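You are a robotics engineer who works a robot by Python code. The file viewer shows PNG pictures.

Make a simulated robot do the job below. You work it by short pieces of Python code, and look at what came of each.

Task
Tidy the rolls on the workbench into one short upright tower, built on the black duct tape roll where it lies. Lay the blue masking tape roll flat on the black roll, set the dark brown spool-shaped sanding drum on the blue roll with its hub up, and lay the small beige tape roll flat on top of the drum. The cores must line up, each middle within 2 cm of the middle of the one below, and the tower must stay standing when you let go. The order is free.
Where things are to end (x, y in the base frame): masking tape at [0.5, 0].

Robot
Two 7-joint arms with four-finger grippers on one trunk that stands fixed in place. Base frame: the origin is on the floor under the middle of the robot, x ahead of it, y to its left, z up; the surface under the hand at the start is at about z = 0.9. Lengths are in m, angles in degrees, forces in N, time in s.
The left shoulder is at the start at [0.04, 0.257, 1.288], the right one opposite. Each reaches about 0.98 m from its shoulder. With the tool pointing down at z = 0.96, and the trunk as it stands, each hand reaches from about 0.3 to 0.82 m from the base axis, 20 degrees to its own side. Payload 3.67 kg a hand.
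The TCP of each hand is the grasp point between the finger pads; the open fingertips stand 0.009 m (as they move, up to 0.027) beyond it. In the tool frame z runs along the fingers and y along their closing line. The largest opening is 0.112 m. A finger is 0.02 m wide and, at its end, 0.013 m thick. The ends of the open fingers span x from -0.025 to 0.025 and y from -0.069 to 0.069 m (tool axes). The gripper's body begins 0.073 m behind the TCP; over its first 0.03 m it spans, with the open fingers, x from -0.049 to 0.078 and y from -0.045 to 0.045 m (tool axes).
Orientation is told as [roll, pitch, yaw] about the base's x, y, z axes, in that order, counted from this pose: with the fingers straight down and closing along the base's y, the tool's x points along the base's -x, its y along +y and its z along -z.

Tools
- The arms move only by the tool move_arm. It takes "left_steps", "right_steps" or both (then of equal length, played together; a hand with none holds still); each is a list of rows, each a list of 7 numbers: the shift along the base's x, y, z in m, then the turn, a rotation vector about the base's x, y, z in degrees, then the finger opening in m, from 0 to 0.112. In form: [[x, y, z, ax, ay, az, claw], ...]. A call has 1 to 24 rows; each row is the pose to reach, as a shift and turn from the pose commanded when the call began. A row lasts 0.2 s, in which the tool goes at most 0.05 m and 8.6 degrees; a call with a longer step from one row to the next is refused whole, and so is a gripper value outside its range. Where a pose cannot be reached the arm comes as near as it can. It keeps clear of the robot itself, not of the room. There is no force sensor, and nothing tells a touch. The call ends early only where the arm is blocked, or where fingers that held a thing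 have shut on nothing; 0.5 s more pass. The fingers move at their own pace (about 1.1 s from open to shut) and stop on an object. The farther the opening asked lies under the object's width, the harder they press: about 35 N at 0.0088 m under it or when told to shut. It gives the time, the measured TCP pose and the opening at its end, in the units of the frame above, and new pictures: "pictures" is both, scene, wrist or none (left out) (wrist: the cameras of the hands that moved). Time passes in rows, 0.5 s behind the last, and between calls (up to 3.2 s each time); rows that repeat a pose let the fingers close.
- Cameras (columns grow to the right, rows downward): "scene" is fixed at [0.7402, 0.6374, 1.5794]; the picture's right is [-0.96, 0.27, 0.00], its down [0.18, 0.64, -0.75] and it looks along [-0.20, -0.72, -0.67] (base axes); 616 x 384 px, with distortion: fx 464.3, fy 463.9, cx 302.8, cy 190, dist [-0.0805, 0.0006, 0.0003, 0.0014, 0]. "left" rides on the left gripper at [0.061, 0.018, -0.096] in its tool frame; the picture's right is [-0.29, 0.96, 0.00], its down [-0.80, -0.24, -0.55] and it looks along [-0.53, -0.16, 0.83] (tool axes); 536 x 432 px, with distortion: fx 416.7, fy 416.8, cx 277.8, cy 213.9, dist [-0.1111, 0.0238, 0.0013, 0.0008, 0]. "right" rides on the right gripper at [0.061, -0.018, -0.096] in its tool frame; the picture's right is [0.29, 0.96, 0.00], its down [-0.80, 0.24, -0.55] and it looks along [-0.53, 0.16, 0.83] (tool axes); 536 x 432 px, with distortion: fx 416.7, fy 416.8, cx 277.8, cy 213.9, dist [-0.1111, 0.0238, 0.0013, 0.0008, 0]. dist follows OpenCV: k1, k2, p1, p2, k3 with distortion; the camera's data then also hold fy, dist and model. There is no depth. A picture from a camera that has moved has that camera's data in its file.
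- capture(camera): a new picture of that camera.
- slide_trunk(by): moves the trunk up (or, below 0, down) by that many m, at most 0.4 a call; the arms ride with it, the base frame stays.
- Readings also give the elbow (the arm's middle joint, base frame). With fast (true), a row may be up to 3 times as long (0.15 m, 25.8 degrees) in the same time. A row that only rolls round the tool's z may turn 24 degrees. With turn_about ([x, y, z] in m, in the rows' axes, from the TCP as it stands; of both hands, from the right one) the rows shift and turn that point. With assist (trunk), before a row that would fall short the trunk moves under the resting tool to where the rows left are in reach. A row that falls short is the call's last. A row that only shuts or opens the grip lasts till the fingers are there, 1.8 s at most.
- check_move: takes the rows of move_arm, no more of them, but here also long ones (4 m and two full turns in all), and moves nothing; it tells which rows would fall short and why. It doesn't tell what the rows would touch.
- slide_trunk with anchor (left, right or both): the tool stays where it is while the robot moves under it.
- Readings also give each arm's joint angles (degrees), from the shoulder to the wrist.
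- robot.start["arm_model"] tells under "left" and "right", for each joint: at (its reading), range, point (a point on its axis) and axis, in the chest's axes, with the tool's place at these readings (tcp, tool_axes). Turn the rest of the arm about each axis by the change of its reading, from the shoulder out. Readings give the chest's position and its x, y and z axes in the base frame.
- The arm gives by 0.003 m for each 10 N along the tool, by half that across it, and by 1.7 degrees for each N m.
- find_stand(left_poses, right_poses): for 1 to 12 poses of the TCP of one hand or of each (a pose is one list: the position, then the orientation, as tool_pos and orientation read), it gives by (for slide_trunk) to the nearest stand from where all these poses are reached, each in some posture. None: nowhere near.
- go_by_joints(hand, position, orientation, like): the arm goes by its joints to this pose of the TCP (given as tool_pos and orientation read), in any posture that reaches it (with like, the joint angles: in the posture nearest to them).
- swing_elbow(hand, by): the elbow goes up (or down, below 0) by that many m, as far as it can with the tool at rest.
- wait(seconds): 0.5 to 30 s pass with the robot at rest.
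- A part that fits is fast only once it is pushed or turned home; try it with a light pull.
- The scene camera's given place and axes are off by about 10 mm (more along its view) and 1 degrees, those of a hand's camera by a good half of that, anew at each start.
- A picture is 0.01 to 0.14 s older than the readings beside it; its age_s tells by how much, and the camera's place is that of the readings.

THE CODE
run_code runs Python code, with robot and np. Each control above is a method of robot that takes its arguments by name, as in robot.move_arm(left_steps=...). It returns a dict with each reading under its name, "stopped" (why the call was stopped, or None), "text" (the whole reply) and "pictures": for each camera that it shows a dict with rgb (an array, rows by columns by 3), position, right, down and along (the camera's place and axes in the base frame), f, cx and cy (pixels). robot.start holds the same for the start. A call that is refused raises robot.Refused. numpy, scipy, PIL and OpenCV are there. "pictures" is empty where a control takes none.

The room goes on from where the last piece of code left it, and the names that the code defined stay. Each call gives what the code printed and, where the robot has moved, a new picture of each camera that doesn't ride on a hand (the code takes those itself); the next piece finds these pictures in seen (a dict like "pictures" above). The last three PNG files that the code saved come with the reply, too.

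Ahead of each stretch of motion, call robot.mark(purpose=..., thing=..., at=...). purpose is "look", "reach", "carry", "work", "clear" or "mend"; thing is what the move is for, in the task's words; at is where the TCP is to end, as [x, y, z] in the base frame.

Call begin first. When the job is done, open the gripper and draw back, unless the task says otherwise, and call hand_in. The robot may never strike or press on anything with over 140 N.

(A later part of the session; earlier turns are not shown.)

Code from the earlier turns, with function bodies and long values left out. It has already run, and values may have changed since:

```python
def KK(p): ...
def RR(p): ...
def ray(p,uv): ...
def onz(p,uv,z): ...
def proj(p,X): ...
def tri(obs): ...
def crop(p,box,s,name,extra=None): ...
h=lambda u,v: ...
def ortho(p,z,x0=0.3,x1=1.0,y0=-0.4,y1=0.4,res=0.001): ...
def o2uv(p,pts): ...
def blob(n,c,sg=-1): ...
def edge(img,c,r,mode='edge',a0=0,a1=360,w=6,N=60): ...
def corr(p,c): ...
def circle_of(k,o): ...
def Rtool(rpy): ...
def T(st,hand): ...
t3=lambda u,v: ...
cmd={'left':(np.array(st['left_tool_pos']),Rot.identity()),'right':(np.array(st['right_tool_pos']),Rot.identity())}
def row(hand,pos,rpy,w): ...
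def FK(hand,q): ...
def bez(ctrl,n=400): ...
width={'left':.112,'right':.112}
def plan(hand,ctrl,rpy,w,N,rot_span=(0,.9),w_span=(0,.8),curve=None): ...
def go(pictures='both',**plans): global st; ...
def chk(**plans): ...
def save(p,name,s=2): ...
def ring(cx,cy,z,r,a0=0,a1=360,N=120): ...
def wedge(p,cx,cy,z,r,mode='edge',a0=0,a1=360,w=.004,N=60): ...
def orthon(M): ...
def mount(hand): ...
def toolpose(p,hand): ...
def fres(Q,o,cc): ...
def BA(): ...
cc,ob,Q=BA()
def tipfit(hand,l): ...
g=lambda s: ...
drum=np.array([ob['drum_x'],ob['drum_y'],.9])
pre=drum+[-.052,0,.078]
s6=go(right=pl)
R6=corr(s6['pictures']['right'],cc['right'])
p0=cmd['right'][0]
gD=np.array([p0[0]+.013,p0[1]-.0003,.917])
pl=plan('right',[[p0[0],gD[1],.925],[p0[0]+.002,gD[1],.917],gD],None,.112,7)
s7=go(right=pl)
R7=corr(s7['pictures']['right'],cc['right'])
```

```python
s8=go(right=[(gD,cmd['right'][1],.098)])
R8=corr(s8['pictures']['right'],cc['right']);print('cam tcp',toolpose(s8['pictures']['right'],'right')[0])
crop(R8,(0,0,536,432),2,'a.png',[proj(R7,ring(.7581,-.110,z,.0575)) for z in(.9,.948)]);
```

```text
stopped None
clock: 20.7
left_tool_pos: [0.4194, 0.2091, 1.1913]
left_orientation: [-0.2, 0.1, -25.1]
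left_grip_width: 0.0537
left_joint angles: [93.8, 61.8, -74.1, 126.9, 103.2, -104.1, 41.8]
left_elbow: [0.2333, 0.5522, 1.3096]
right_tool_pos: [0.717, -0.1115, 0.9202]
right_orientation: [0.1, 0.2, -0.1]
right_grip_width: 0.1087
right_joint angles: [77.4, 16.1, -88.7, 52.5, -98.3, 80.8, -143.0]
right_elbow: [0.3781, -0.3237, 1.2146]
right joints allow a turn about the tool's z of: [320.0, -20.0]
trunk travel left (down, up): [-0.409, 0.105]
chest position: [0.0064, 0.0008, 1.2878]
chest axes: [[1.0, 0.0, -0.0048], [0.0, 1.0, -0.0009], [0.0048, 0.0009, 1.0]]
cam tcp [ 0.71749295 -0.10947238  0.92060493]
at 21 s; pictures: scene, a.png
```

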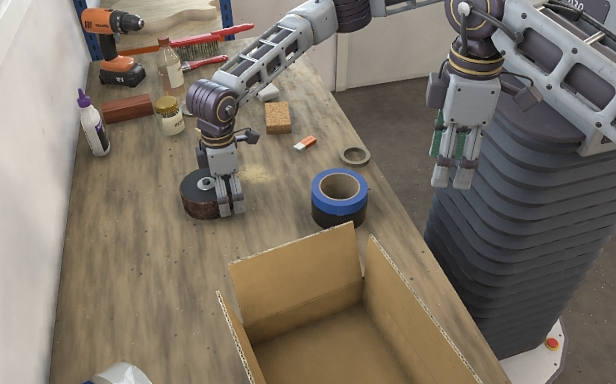

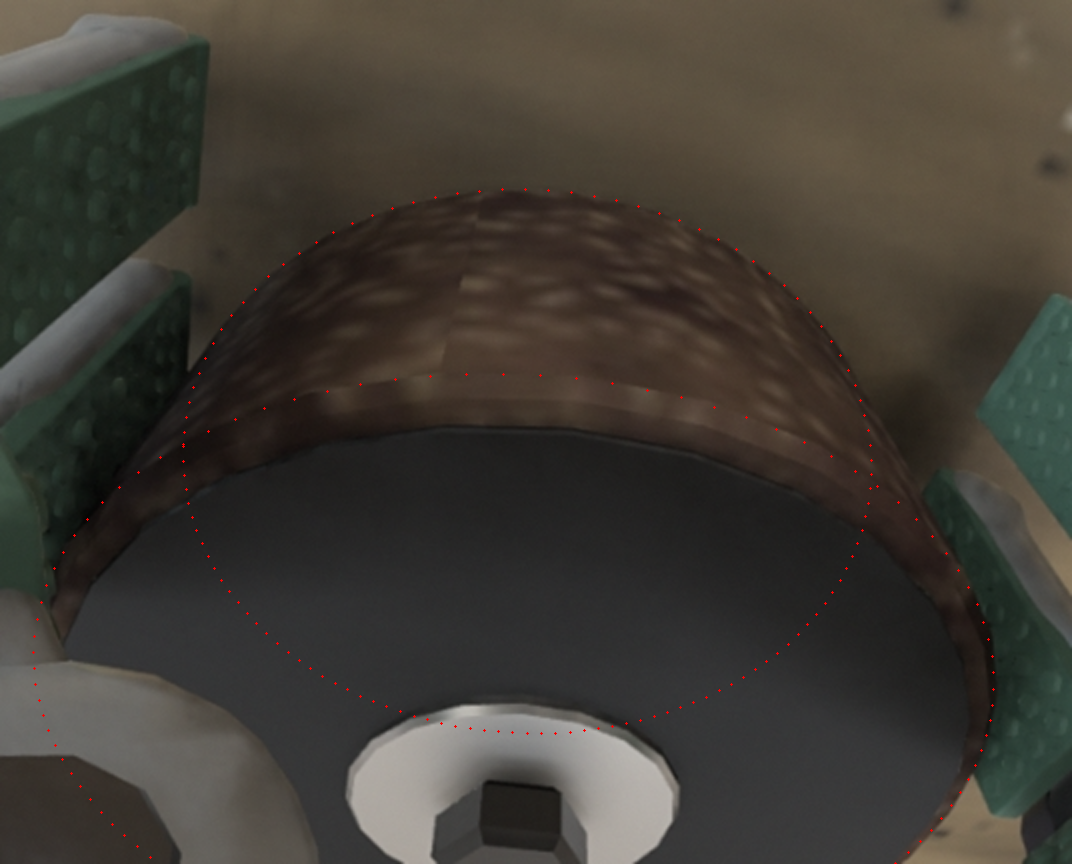

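```python
tower=np.array([.5035,-.0008])
pD=gD+np.r_[tower-[.7581,-.110],ob['black_h']+ob['blue_h']]
robot.mark(purpose='carry',thing='dark brown sanding drum',at=(pD+[0,0,.003]).tolist())
s9=go(right=plan('right',[gD+[-.002,.001,.022]],None,.098,4))
R9=corr(s9['pictures']['right'],cc['right']);print('cam tcp',toolpose(s9['pictures']['right'],'right')[0])
crop(R9,(0,0,536,432),2,'a.png',[proj(R7,ring(.7581,-.110,z,.0575)) for z in(.9,.948)]);crop(s9['pictures']['scene'],(160,120,290,240),7,'b.png');
```

```text
stopped None
clock: 21.9
left_tool_pos: [0.4197, 0.2091, 1.1912]
left_orientation: [-0.2, 0.1, -25.1]
left_grip_width: 0.0537
left_joint angles: [93.8, 61.8, -74.1, 126.9, 103.2, -104.1, 41.8]
left_elbow: [0.2333, 0.5522, 1.3096]
right_tool_pos: [0.7165, -0.1098, 0.9407]
right_orientation: [0.0, 0.5, 0.0]
right_grip_width: 0.1087
right_joint angles: [78.9, 17.1, -88.2, 54.7, -97.7, 82.8, -142.0]
right_elbow: [0.378, -0.3323, 1.223]
right joints allow a turn about the tool's z of: [310.0, -30.0]
trunk travel left (down, up): [-0.409, 0.105]
chest position: [0.0071, 0.0008, 1.2877]
chest axes: [[1.0, 0.0, -0.0054], [0.0, 1.0, -0.0008], [0.0054, 0.0008, 1.0]]
cam tcp [ 0.71470161 -0.10883836  0.94136411]
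at 22 s; pictures: scene, a.png, b.png
```

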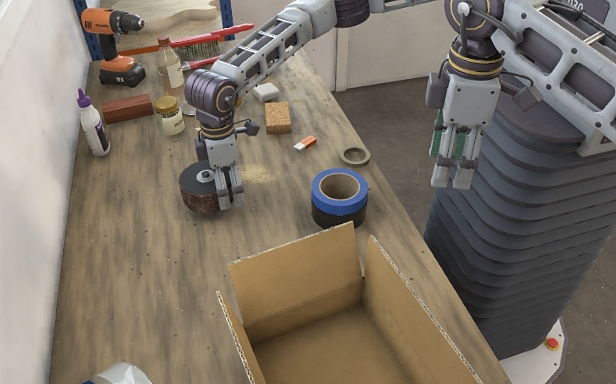

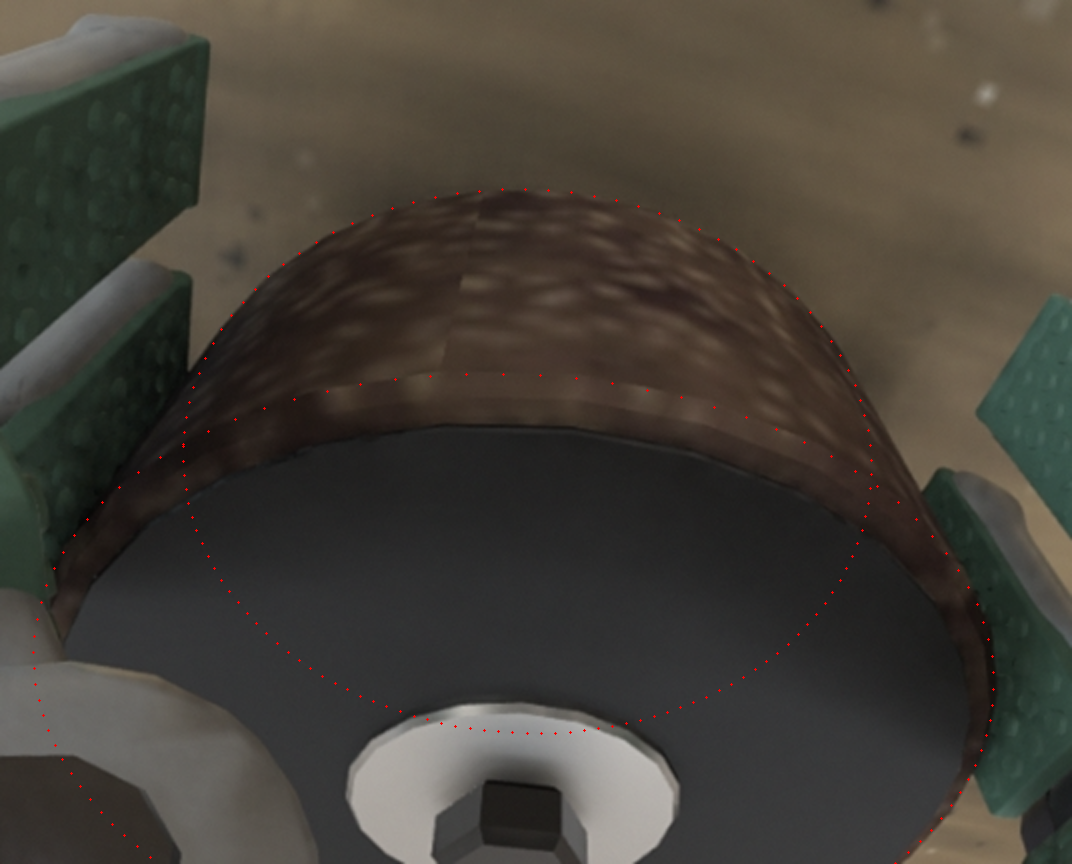

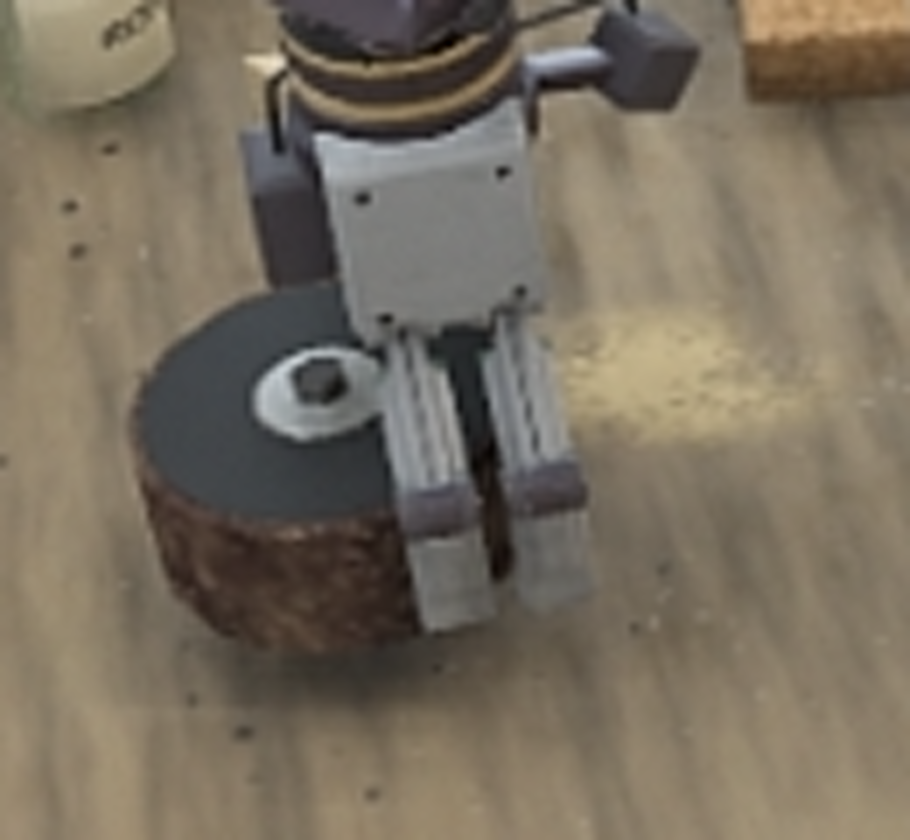

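```python
pl=plan('right',[gD+[-.015,.006,.125],pD+[.05,-.022,.075],pD+[0,0,.018]],None,.098,15)
for q in pl: print(q[0].round(3),'dist',np.linalg.norm((q[0]-pD)[:2]).round(3),'gap',(q[0][2]-pD[2]).round(3))
assert all(np.linalg.norm((q[0]-pD)[:2])>.17 or q[0][2]-pD[2]>.017 for q in pl)
chk(right=pl)
s10=go(right=pl)
R10=corr(s10['pictures']['right'],cc['right']);S10=corr(s10['pictures']['scene'],cc['scene']);print('cam tcp',toolpose(s10['pictures']['right'],'right')[0],cmd['right'][0])
crop(R10,(0,0,536,432),2,'a.png',[proj(R7,ring(.7581,-.110,.948,.0575)),proj(R10,ring(*tower,.9724,.056))]);crop(S10,(280,110,410,250),7,'b.png');
```

```text
[ 0.716 -0.11   0.944] dist 0.274 gap -0.046
[ 0.714 -0.109  0.955] dist 0.271 gap -0.035
[ 0.706 -0.106  0.971] dist 0.263 gap -0.018
[ 0.692 -0.1    0.99 ] dist 0.247 gap 0.001
[ 0.67  -0.09   1.008] dist 0.224 gap 0.018
[ 0.646 -0.08   1.02 ] dist 0.197 gap 0.031
[ 0.62  -0.069  1.03 ] dist 0.169 gap 0.04
[ 0.593 -0.058  1.035] dist 0.14 gap 0.046
[ 0.566 -0.046  1.038] dist 0.111 gap 0.048
[ 0.539 -0.034  1.037] dist 0.082 gap 0.048
[ 0.513 -0.023  1.033] dist 0.052 gap 0.044
[ 0.491 -0.013  1.026] dist 0.029 gap 0.036
[ 0.476 -0.007  1.018] dist 0.013 gap 0.028
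[ 0.468 -0.003  1.011] dist 0.003 gap 0.021
[ 0.465 -0.002  1.007] dist 0.0 gap 0.018
every row is in reach
stopped None
clock: 25.2
left_tool_pos: [0.4196, 0.2092, 1.1911]
left_orientation: [-0.2, 0.1, -25.1]
left_grip_width: 0.0537
left_joint angles: [93.8, 61.8, -74.2, 126.8, 103.2, -104.1, 41.8]
left_elbow: [0.2332, 0.5519, 1.308]
right_tool_pos: [0.4628, -0.0033, 1.0096]
right_orientation: [-0.3, 0.1, 0.1]
right_grip_width: 0.1087
right_joint angles: [80.8, 27.8, -88.2, 108.7, -98.6, 90.4, -99.2]
right_elbow: [0.3631, -0.3911, 1.2383]
right joints allow a turn about the tool's z of: [280.0, -70.0]
trunk travel left (down, up): [-0.409, 0.105]
chest position: [0.0061, 0.001, 1.2877]
chest axes: [[1.0, 0.0, -0.0046], [0.0, 1.0, -0.001], [0.0046, 0.001, 1.0]]
cam tcp [ 0.46320181 -0.00125008  1.01007543] [ 0.46460457 -0.00199817  1.00741043]
at 25 s; pictures: scene, a.png, b.png
```

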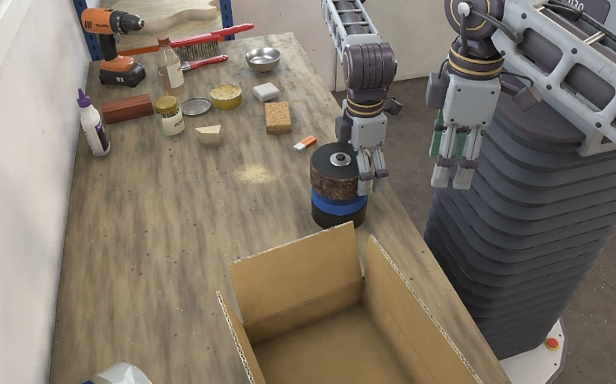

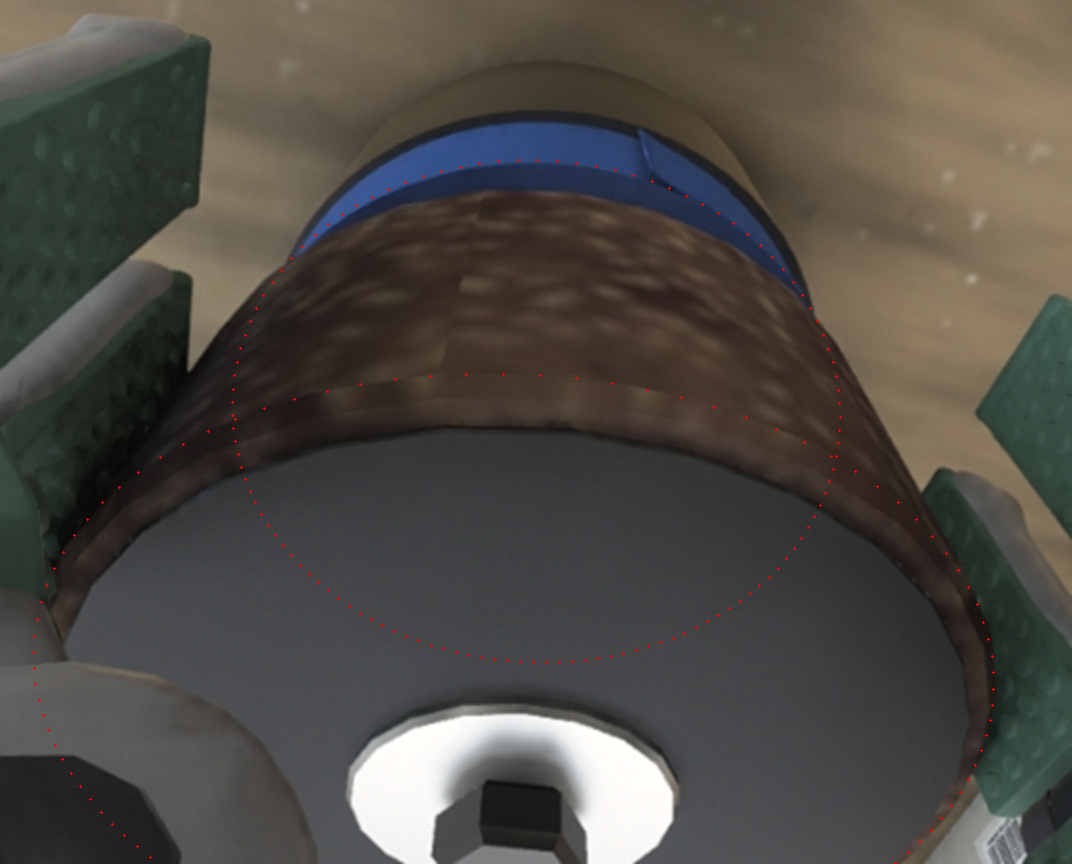

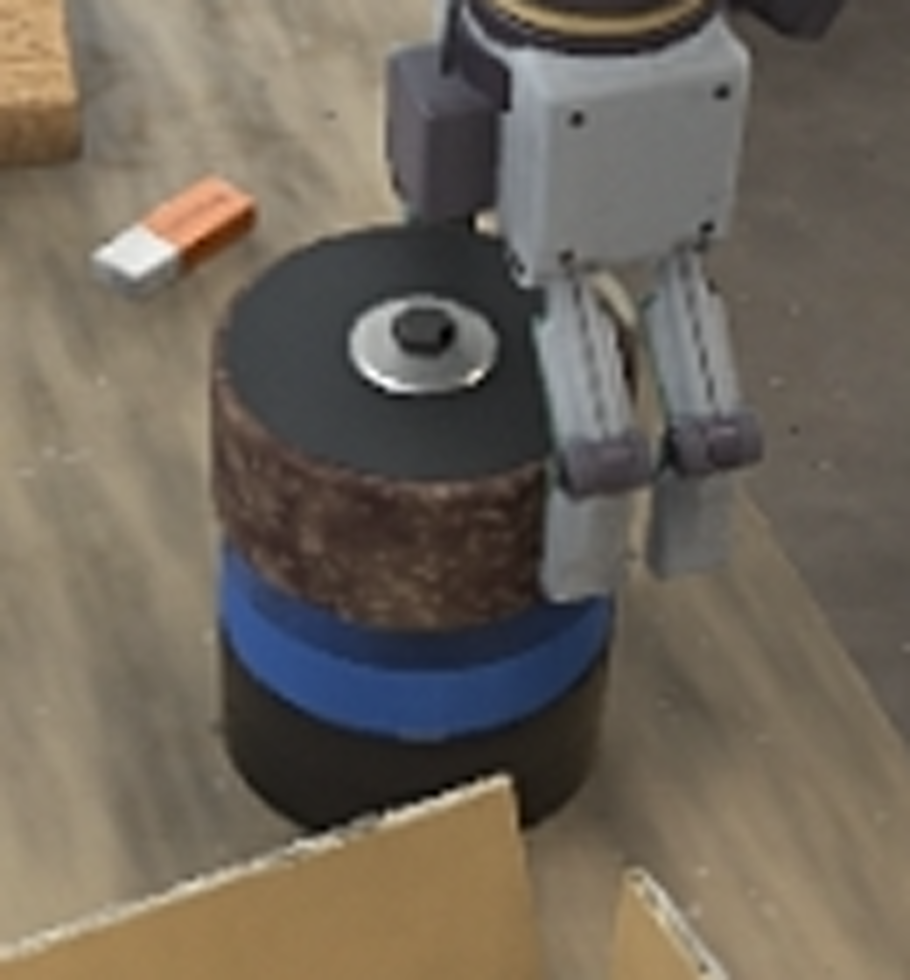

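```python
pD2=pD+[0,0,.0002]
s11=go(right=plan('right',[pD2],None,.098,4))
print('cam tcp',toolpose(s11['pictures']['right'],'right')[0]);save(s11['pictures']['right'],'a.png')
robot.mark(purpose='clear',thing='dark brown sanding drum',at=[.40,-.02,.995])
s12=go(right=[(pD2,cmd['right'][1],.112)])
save(s12['pictures']['right'],'b.png');crop(s12['pictures']['scene'],(280,110,410,250),7,'c.png')
beige=np.array([ob['beige_x'],ob['beige_y'],.9])
pre=beige+[-.004,0,.068]
pl=plan('right',[[.40,0,.992],[.365,.005,1.0],[.385,-.14,1.005],pre],None,.094,12,w_span=(.55,.95))
def clr(p,w):
    out=[]
    for sy in(-1,1):
        ys=sorted([p[1]+sy*w/2,p[1]+sy*(w/2+.02)]);q=[np.clip(tower[0],p[0]-.0265,p[0]+.0235),np.clip(tower[1],*ys)]
        out.append(np.linalg.norm(q-tower)-.0575)
    return np.round(out,4)
for q in pl: print(q[0].round(3),round(q[2],3),clr(q[0]+[0,.001,0],q[2]))
chk(right=pl)
```

```text
stopped None
clock: 26.3
left_tool_pos: [0.4194, 0.2092, 1.1912]
left_orientation: [-0.2, 0.1, -25.1]
left_grip_width: 0.0537
left_joint angles: [93.8, 61.8, -74.2, 126.8, 103.2, -104.1, 41.8]
left_elbow: [0.2332, 0.5519, 1.308]
right_tool_pos: [0.4623, -0.0015, 0.993]
right_orientation: [0.1, -0.2, 0.1]
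right_grip_width: 0.1087
right_joint angles: [79.7, 27.8, -89.4, 108.5, -100.4, 88.8, -99.2]
right_elbow: [0.3606, -0.3899, 1.2313]
right joints allow a turn about the tool's z of: [280.0, -70.0]
trunk travel left (down, up): [-0.409, 0.105]
chest position: [0.0052, 0.0008, 1.2877]
chest axes: [[1.0, 0.0, -0.0045], [0.0, 1.0, -0.001], [0.0045, 0.001, 1.0]]
cam tcp [ 0.4624208  -0.00130785  0.99402163]
stopped None
clock: 26.9
left_tool_pos: [0.4196, 0.2091, 1.1911]
left_orientation: [-0.2, 0.1, -25.1]
left_grip_width: 0.0537
left_joint angles: [93.8, 61.7, -74.2, 126.7, 103.1, -104.1, 41.7]
left_elbow: [0.2332, 0.5519, 1.308]
right_tool_pos: [0.4629, -0.0017, 0.9922]
right_orientation: [0.1, -0.2, 0.1]
right_grip_width: 0.1123
right_joint angles: [79.6, 27.8, -89.5, 108.4, -100.5, 88.7, -99.3]
right_elbow: [0.3606, -0.3899, 1.2313]
right joints allow a turn about the tool's z of: [280.0, -70.0]
trunk travel left (down, up): [-0.409, 0.105]
chest position: [0.0051, 0.0008, 1.2876]
chest axes: [[1.0, 0.0, -0.0044], [0.0, 1.0, -0.001], [0.0044, 0.001, 1.0]]
[ 0.46  -0.002  0.99 ] 0.112 [0.0021 0.002 ]
[ 0.448 -0.002  0.99 ] 0.112 [0.0069 0.0073]
[ 0.429 -0.002  0.992] 0.112 [0.0188 0.0179]
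[ 0.405 -0.011  0.994] 0.112 [0.0415 0.0307]
[ 0.391 -0.031  0.996] 0.112 [0.0659 0.0356]
[ 0.386 -0.056  0.997] 0.112 [0.0875 0.037 ]
[ 0.385 -0.081  0.995] 0.109 [0.1066 0.0376]
[ 0.387 -0.106  0.992] 0.104 [0.1242 0.0405]
[ 0.392 -0.13   0.986] 0.099 [0.1409 0.0482]
[ 0.398 -0.147  0.979] 0.095 [0.1522 0.0558]
[ 0.402 -0.156  0.972] 0.094 [0.1579 0.0592]
[ 0.404 -0.158  0.968] 0.094 [0.1595 0.0597]
every row is in reach
at 27 s; pictures: scene, a.png, b.png, c.png
```

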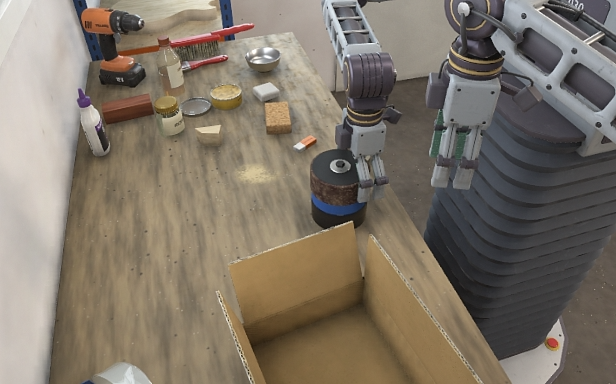

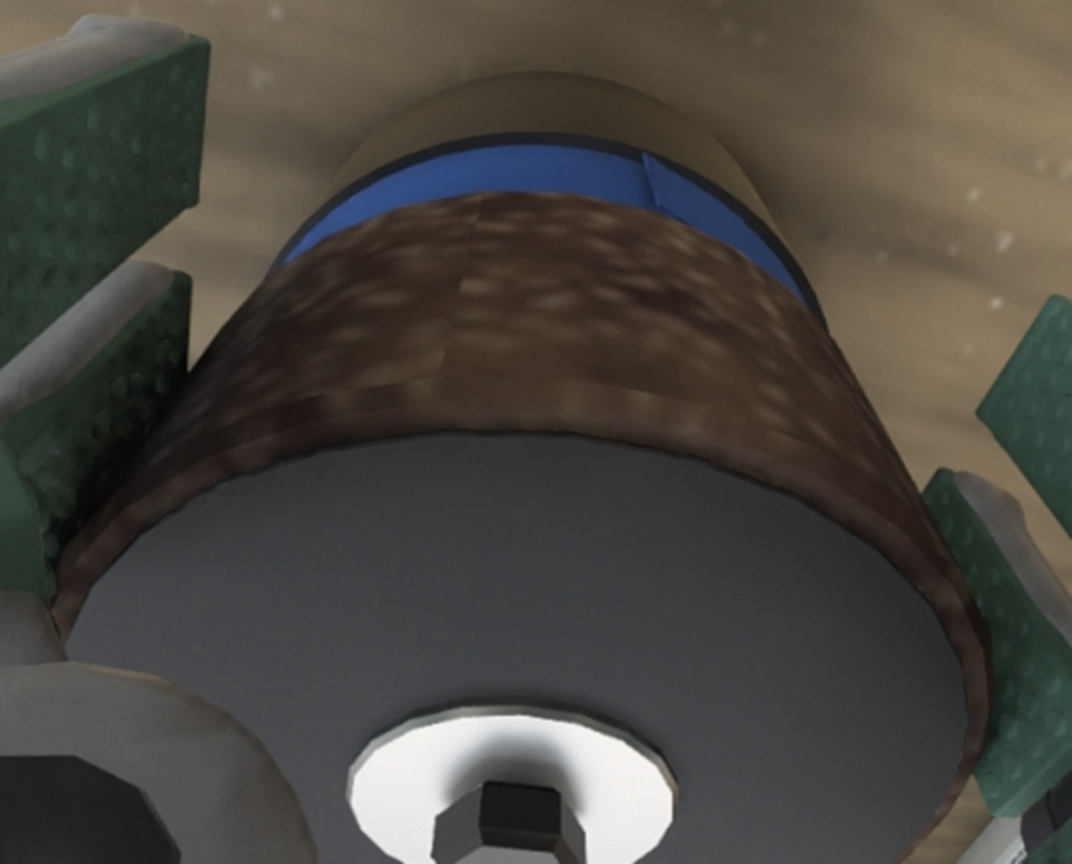

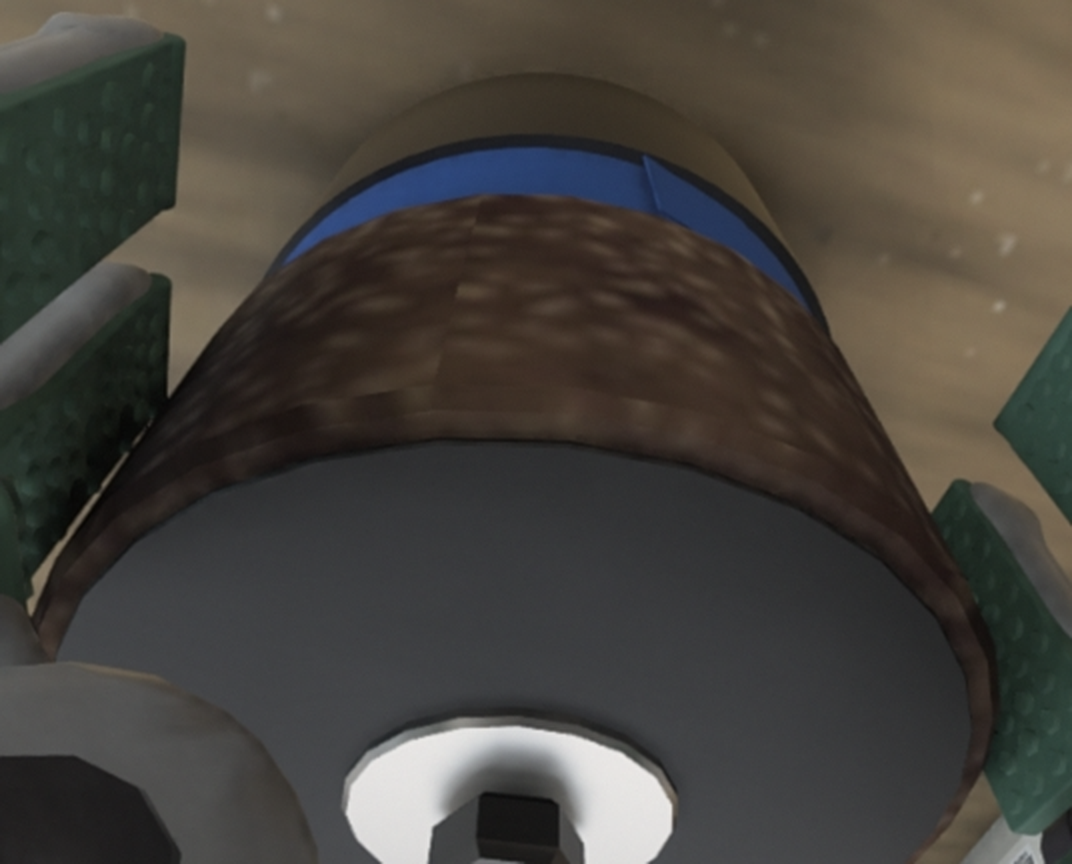

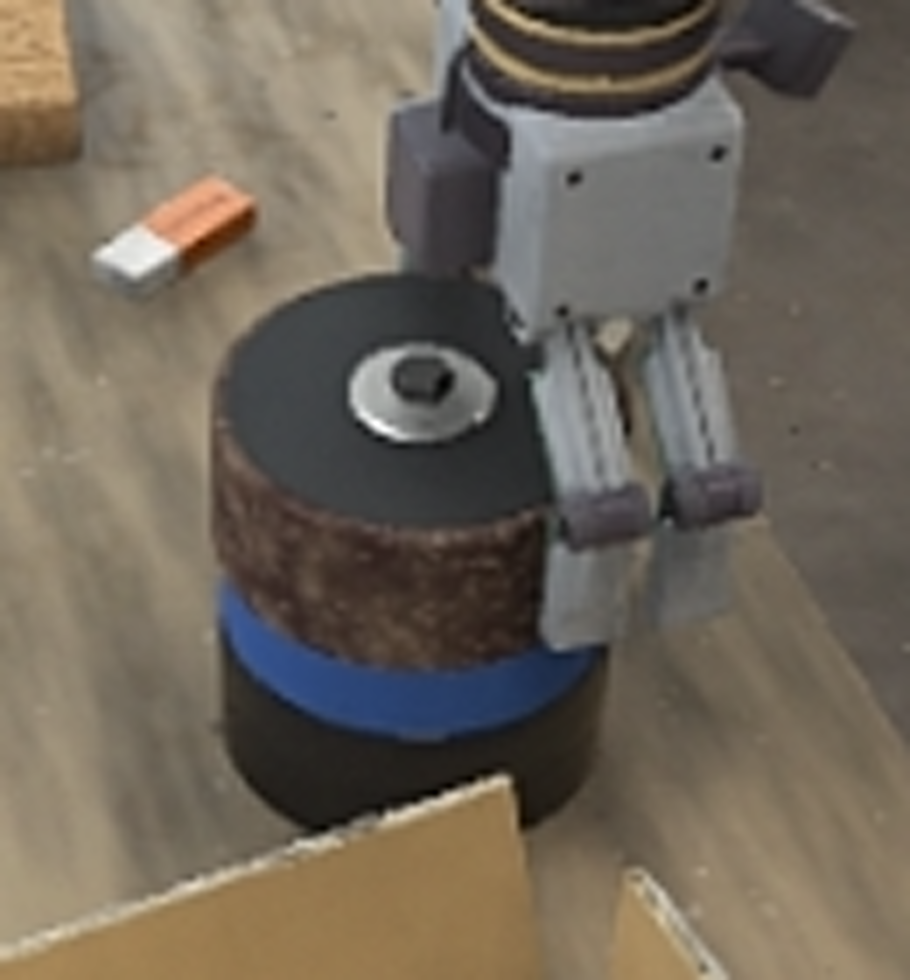

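```python
robot.mark(purpose='reach',thing='small beige tape roll',at=(beige+[0,0,.025]).tolist())
s13=go(right=pl)
R13=corr(s13['pictures']['right'],cc['right']);S13=corr(s13['pictures']['scene'],cc['scene']);print('cam tcp',toolpose(s13['pictures']['right'],'right')[0],cmd['right'][0])
e=[wedge(R13,*circle_of(k,ob),w=.003) for k in('beige_in','beige_top')]
wedge(S13,*tower,.9724+ob['wash_h'],.0199)
crop(R13,(0,0,536,432),3,'a.png',[proj(R13,ring(*circle_of(k,ob))) for k in('beige_in','beige_top','beige_bot')]);
```

```text
stopped None
clock: 30.5
left_tool_pos: [0.4183, 0.2092, 1.1896]
left_orientation: [-0.1, 0.1, -25.1]
left_grip_width: 0.0537
left_joint angles: [95.6, 61.9, -76.1, 126.6, 103.6, -103.4, 41.5]
left_elbow: [0.2337, 0.5526, 1.3119]
right_tool_pos: [0.401, -0.1578, 0.9697]
right_orientation: [-0.1, 0.1, -0.1]
right_grip_width: 0.0949
right_joint angles: [77.3, 56.4, -92.2, 129.5, -103.8, 84.6, -106.1]
right_elbow: [0.2567, -0.5336, 1.2375]
right joints allow a turn about the tool's z of: [280.0, -60.0]
trunk travel left (down, up): [-0.409, 0.105]
chest position: [0.0045, 0.0, 1.2868]
chest axes: [[1.0, 0.0, -0.0039], [0.0, 1.0, -0.0002], [0.0039, 0.0002, 1.0]]
cam tcp [ 0.40096279 -0.15658831  0.97048051] [ 0.40390287 -0.15797213  0.968     ]
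circle 0.4067 -0.1576 r 0.0266 56
circle 0.4066 -0.1576 r 0.0358 52
circle 0.5045 -0.0012 r 0.02 35
at 31 s; pictures: scene, a.png
```

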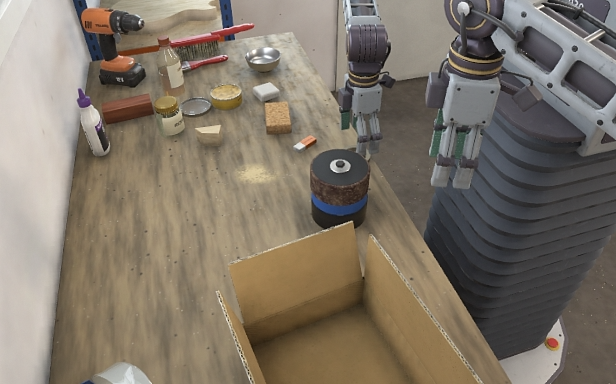

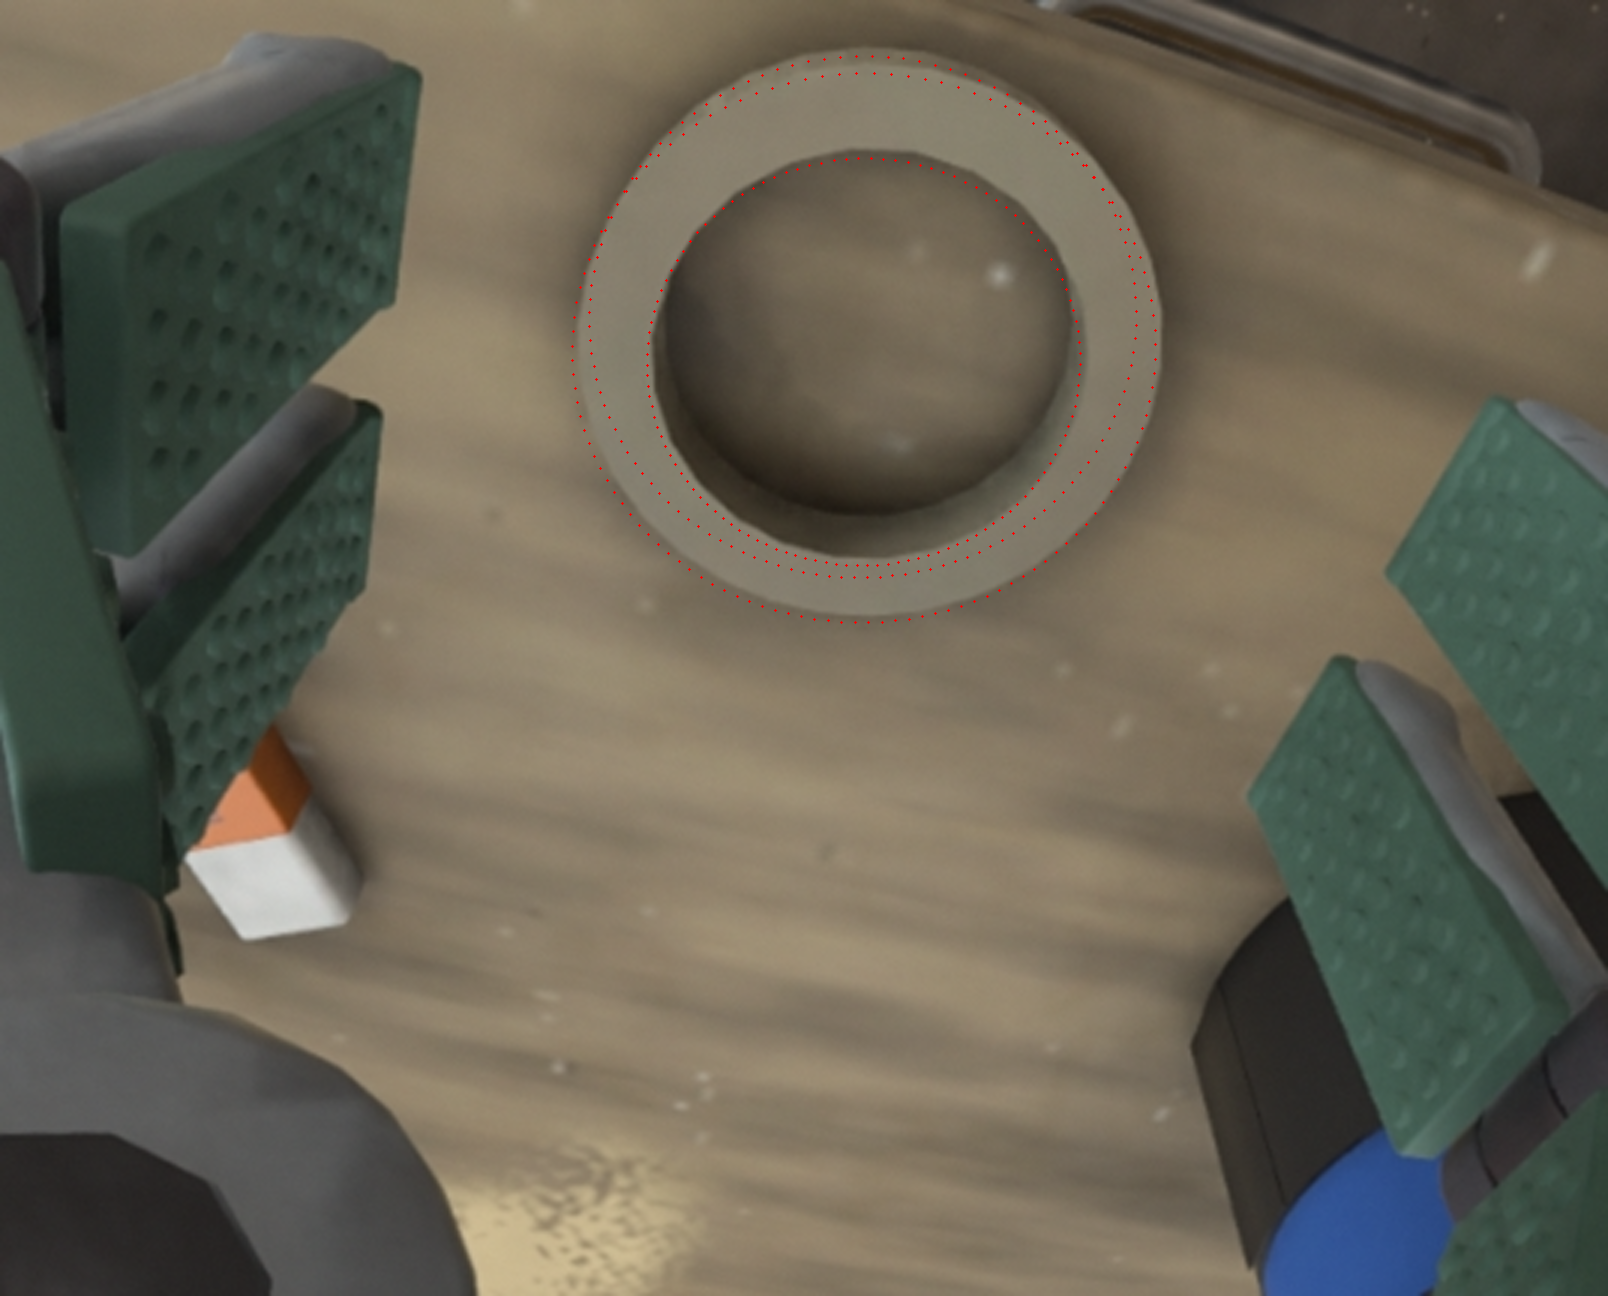

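```python
tipfit('right',[(-1,2,t3(423,70)),(-1,1,t3(396,302)),(-1,-1,t3(384,406)),(-1,-2,t3(365,591)),(1,2,t3(1490,396)),(1,1,t3(1385,575)),(1,-1,t3(1336,654)),(1,-2,t3(1245,795))])
gE=cmd['right'][0]+[.0057,-.001,-.045]
s14=go(right=plan('right',[gE+[0,0,.02],gE],None,.09,4)+[(gE,cmd['right'][1],.063)])
R14=corr(s14['pictures']['right'],cc['right']);print('cam tcp',toolpose(s14['pictures']['right'],'right')[0],cmd['right'][0])
wedge(R14,*circle_of('beige_in',ob),w=.003);save(R14,'a.png')
```

```text
half,ext,off [ 0.0476  0.0164 -0.    ] [-0.1 -0.4 -0.4  0.9 -0.   0.6  0.5 -0.8  0.9 -1.4 -0.4 -0.5 -0.4  0.1
  0.3  0.8]
stopped None
clock: 32.4
left_tool_pos: [0.4184, 0.2092, 1.1896]
left_orientation: [-0.1, 0.1, -25.1]
left_grip_width: 0.0537
left_joint angles: [95.6, 61.9, -76.1, 126.6, 103.6, -103.4, 41.5]
left_elbow: [0.2329, 0.5504, 1.3139]
right_tool_pos: [0.4068, -0.1587, 0.9257]
right_orientation: [0.0, 0.2, 0.0]
right_grip_width: 0.0692
right_joint angles: [73.8, 55.0, -94.7, 126.0, -108.3, 81.2, -107.2]
right_elbow: [0.2561, -0.5265, 1.2211]
right joints allow a turn about the tool's z of: [280.0, -60.0]
trunk travel left (down, up): [-0.409, 0.105]
chest position: [0.0046, 0.0, 1.2868]
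chest axes: [[1.0, 0.0, -0.0039], [0.0, 1.0, -0.0002], [0.0039, 0.0002, 1.0]]
cam tcp [ 0.40805536 -0.15731533  0.92742015] [ 0.40960287 -0.15897213  0.923     ]
circle 0.4081 -0.1572 r 0.027 55
at 32 s; pictures: scene, a.png
```

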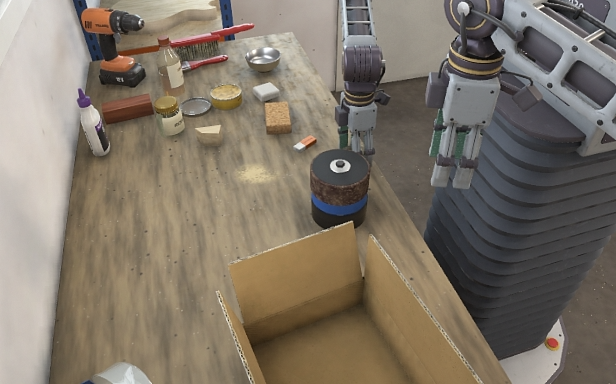

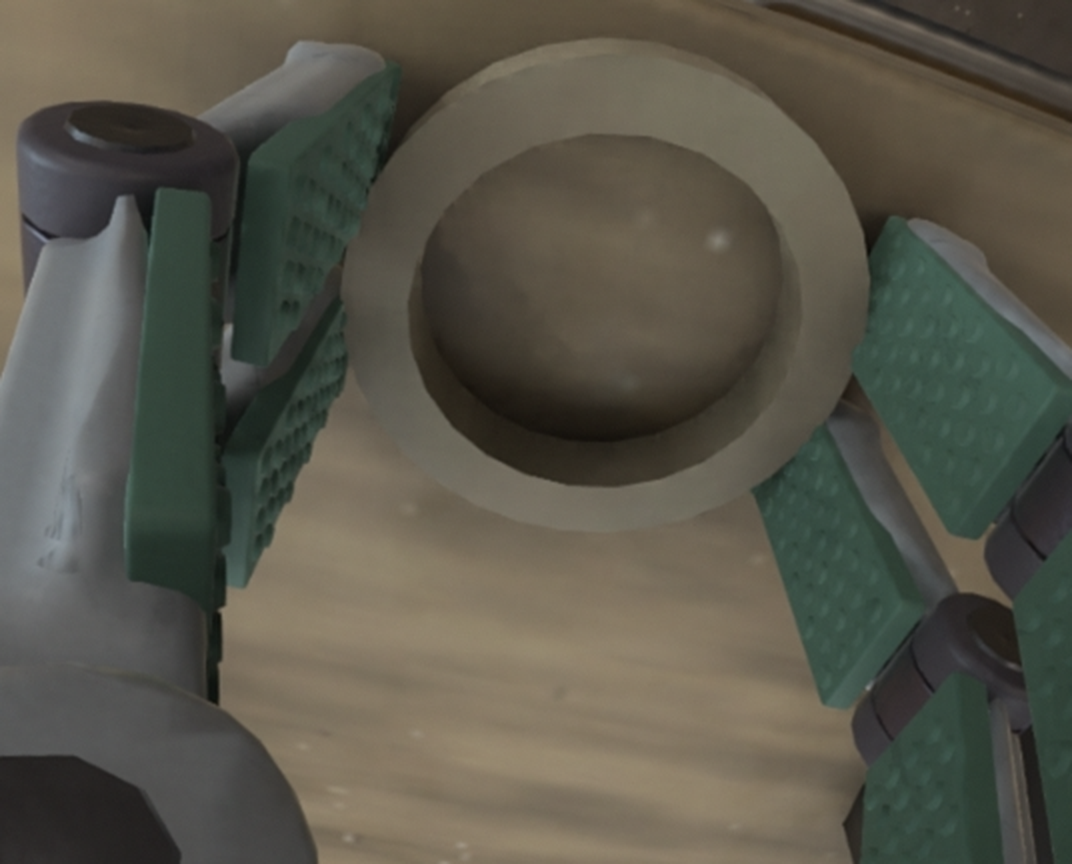

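```python
top=np.array([.5042,-.001])
pE=gE+np.r_[top-[.4072,-.1577],.0724+.0497]
pl=plan('right',[gE+[0,0,.17],pE+[-.03,-.05,.07],pE+[0,0,.02]],None,.063,13)
for q in pl: print(q[0].round(3),clr(q[0],.07),'gap',(q[0][2]-pE[2]).round(3))
assert all(clr(q[0],.07).min()>.025 or q[0][2]-pE[2]>.019 for q in pl)
chk(right=pl)
robot.mark(purpose='carry',thing='small beige tape roll',at=(pE+[-.002,0,.003]).tolist())
s15=go(right=pl)
R15=corr(s15['pictures']['right'],cc['right']);S15=corr(s15['pictures']['scene'],cc['scene']);tp=toolpose(s15['pictures']['right'],'right')[0];print('cam tcp',tp,cmd['right'][0])
wedge(R15,*tp[:2],tp[2]-.0145,.0268,w=.003);wedge(R15,*top,1.0224,.0537,w=.003);wedge(R15,*top,1.0247,.0195,w=.003);wedge(S15,*top,1.0541,.0268,w=.003)
save(R15,'a.png');crop(S15,(280,110,410,250),7,'b.png');
```

```text
[ 0.41  -0.159  0.929] [0.1481 0.0674] gap -0.117
[ 0.41  -0.158  0.942] [0.1475 0.0668] gap -0.103
[ 0.411 -0.157  0.964] [0.1454 0.0647] gap -0.081
[ 0.414 -0.151  0.994] [0.1394 0.0585] gap -0.052
[ 0.42  -0.142  1.023] [0.1286 0.0474] gap -0.022
[ 0.429 -0.128  1.049] [0.1122 0.0306] gap 0.004
[ 0.441 -0.108  1.07 ] [0.0902 0.0078] gap 0.025
[ 0.456 -0.085  1.084] [ 0.0637 -0.0201] gap 0.039
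[ 0.472 -0.058  1.089] [ 0.0355 -0.0493] gap 0.043
[ 0.488 -0.033  1.084] [ 0.0098 -0.0548] gap 0.039
[ 0.498 -0.016  1.076] [-0.0074 -0.0376] gap 0.031
[ 0.504 -0.006  1.069] [-0.0173 -0.0277] gap 0.023
[ 0.507 -0.002  1.065] [-0.021 -0.024] gap 0.02
every row is in reach
stopped None
clock: 36.2
left_tool_pos: [0.4181, 0.2108, 1.1902]
left_orientation: [-0.2, 0.1, -25.1]
left_grip_width: 0.0537
left_joint angles: [95.6, 62.0, -76.0, 126.7, 103.7, -103.4, 41.6]
left_elbow: [0.2311, 0.5501, 1.3129]
right_tool_pos: [0.5046, -0.0025, 1.0677]
right_orientation: [-0.1, 0.2, 0.0]
right_grip_width: 0.0692
right_joint angles: [87.1, 26.0, -86.3, 101.9, -92.1, 92.9, -104.2]
right_elbow: [0.3702, -0.3807, 1.2703]
right joints allow a turn about the tool's z of: [280.0, -60.0]
trunk travel left (down, up): [-0.409, 0.105]
chest position: [0.0043, 0.0006, 1.2872]
chest axes: [[1.0, 0.0, -0.0045], [0.0, 1.0, -0.001], [0.0045, 0.001, 1.0]]
cam tcp [5.04694558e-01 3.22647933e-04 1.06925118e+00] [ 0.50660287 -0.00227213  1.0651    ]
circle 0.5043 0.0003 r 0.0267 49
circle 0.5053 -0.0018 r 0.0517 13
circle 0.5045 -0.0001 r 0.0196 45
circle 0.506 -0.0005 r 0.0258 27
at 36 s; pictures: scene, a.png, b.png
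```

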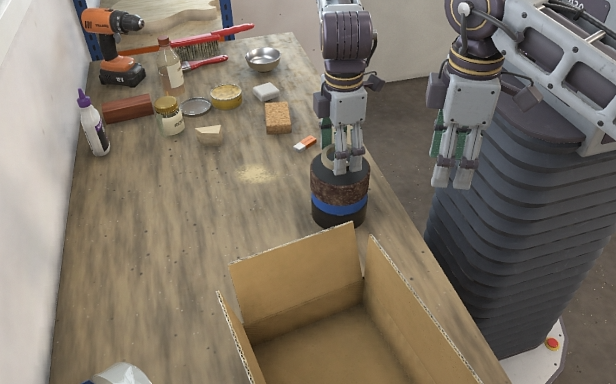

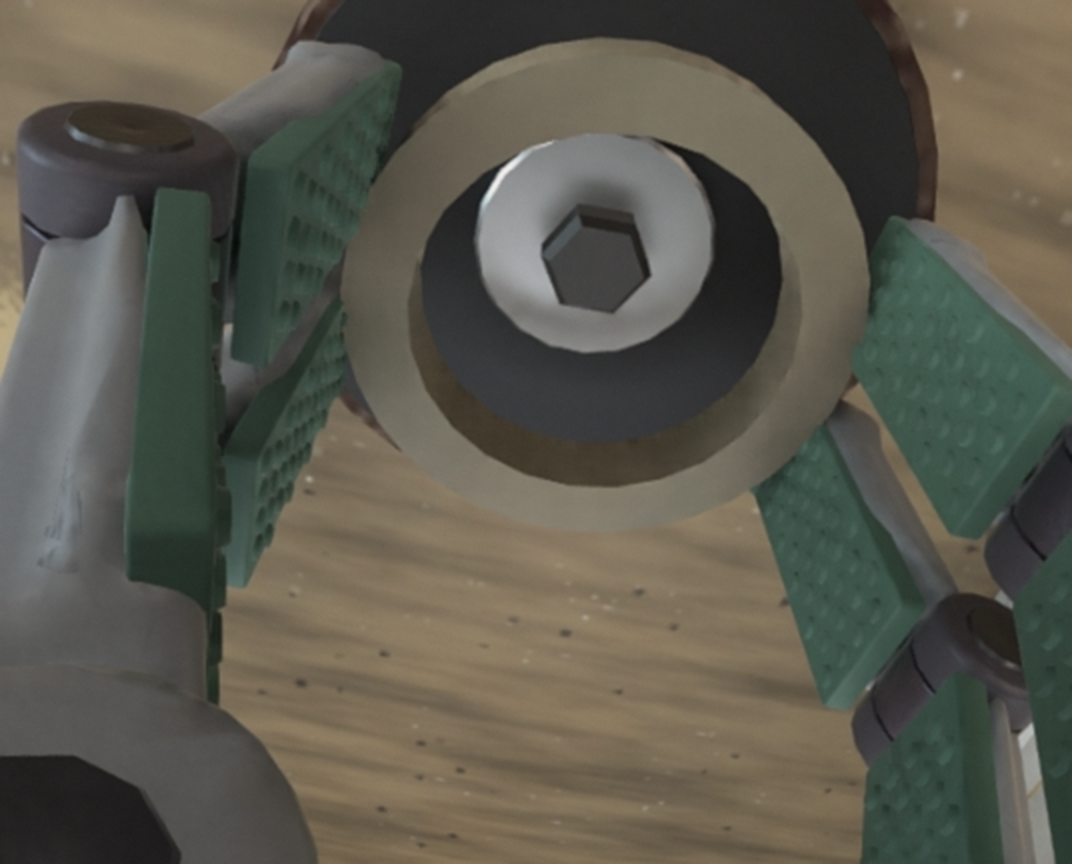

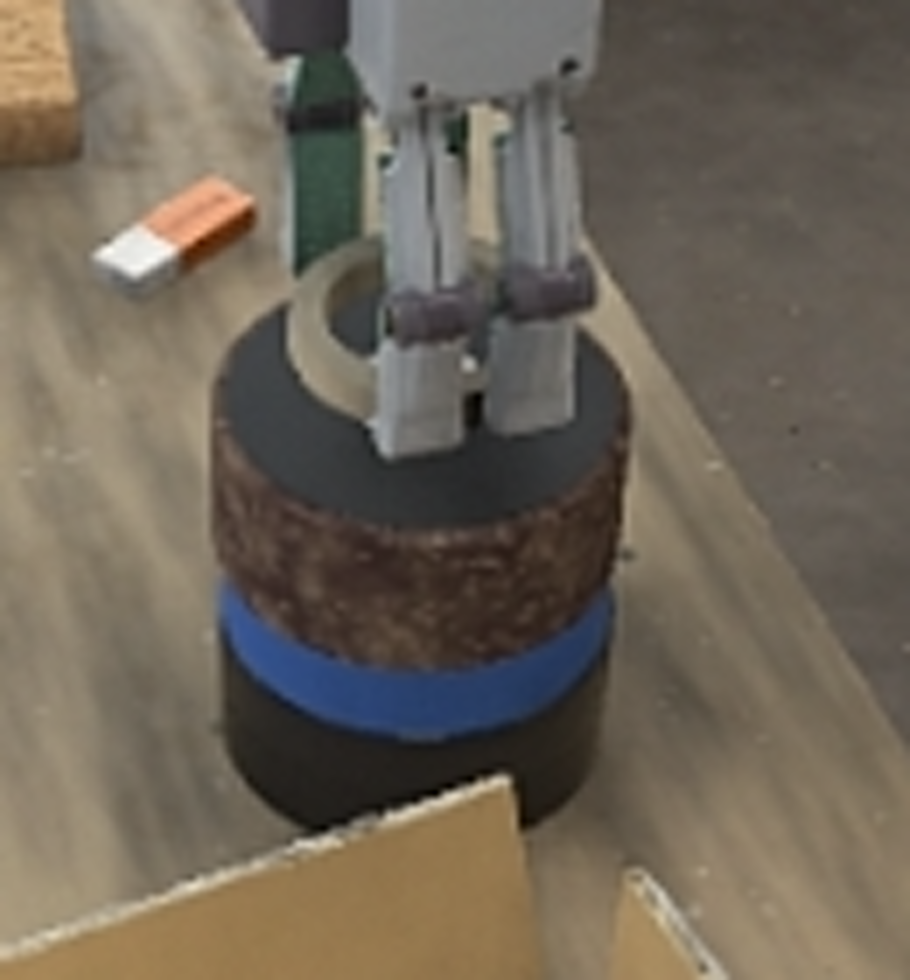

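```python
pE2=pE+[0,-.0003,-.0003]
s16=go(right=plan('right',[pE2],None,.063,4))
save(s16['pictures']['right'],'a.png')
end=[.46,-.14,1.19]
pl0=[(pE2,cmd['right'][1],.096)];width['right']=.096
pl=pl0+plan('right',[pE2+[0,0,.10],pE2+[-.01,-.03,.135],end],None,.096,9)
robot.mark(purpose='clear',thing='small beige tape roll',at=end)
s17=go(right=pl)
S17=corr(s17['pictures']['scene'],cc['scene'])
e=[wedge(S17,*top,1.0344,.0268,w=.003),wedge(S17,*top,1.0344,.036,w=.003,a0=170,a1=340),wedge(S17,*top,1.0224,.036,w=.003,a0=10,a1=130),wedge(S17,*top,1.0224,.0537,w=.002,a0=0,a1=150)]
crop(S17,(290,130,390,240),9,'b.png');save(s17['pictures']['right'],'c.png')
```

```text
stopped None
clock: 37.3
left_tool_pos: [0.4177, 0.2106, 1.1904]
left_orientation: [-0.2, 0.1, -25.1]
left_grip_width: 0.0537
left_joint angles: [95.6, 62.0, -76.0, 126.7, 103.7, -103.4, 41.6]
left_elbow: [0.2319, 0.5498, 1.314]
right_tool_pos: [0.5045, -0.0024, 1.0484]
right_orientation: [-0.1, 0.1, 0.0]
right_grip_width: 0.0692
right_joint angles: [85.8, 26.1, -87.5, 101.8, -93.7, 91.4, -104.4]
right_elbow: [0.372, -0.3829, 1.2649]
right joints allow a turn about the tool's z of: [280.0, -60.0]
trunk travel left (down, up): [-0.409, 0.105]
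chest position: [0.0039, 0.0004, 1.2873]
chest axes: [[1.0, -0.0001, -0.0042], [0.0, 1.0, -0.0009], [0.0042, 0.0009, 1.0]]
stopped None
clock: 40.4
left_tool_pos: [0.4182, 0.2095, 1.1905]
left_orientation: [-0.1, 0.1, -25.1]
left_grip_width: 0.0537
left_joint angles: [95.6, 61.9, -76.0, 126.6, 103.7, -103.4, 41.5]
left_elbow: [0.2327, 0.5529, 1.3125]
right_tool_pos: [0.4583, -0.1404, 1.1924]
right_orientation: [0.0, 0.1, 0.0]
right_grip_width: 0.096
right_joint angles: [94.5, 47.8, -76.1, 117.3, -79.3, 103.8, -108.9]
right_elbow: [0.2995, -0.4962, 1.3161]
right joints allow a turn about the tool's z of: [280.0, -60.0]
trunk travel left (down, up): [-0.409, 0.105]
chest position: [0.0052, -0.0001, 1.2867]
chest axes: [[1.0, -0.0001, -0.0042], [0.0001, 1.0, -0.0004], [0.0042, 0.0004, 1.0]]
circle 0.5055 -0.002 r 0.0265 42
circle 0.5055 -0.0014 r 0.0362 44
circle 0.5053 -0.0017 r 0.035 49
circle 0.504 -0.0027 r 0.0548 36
at 40 s; pictures: scene, a.png, b.png, c.png
```

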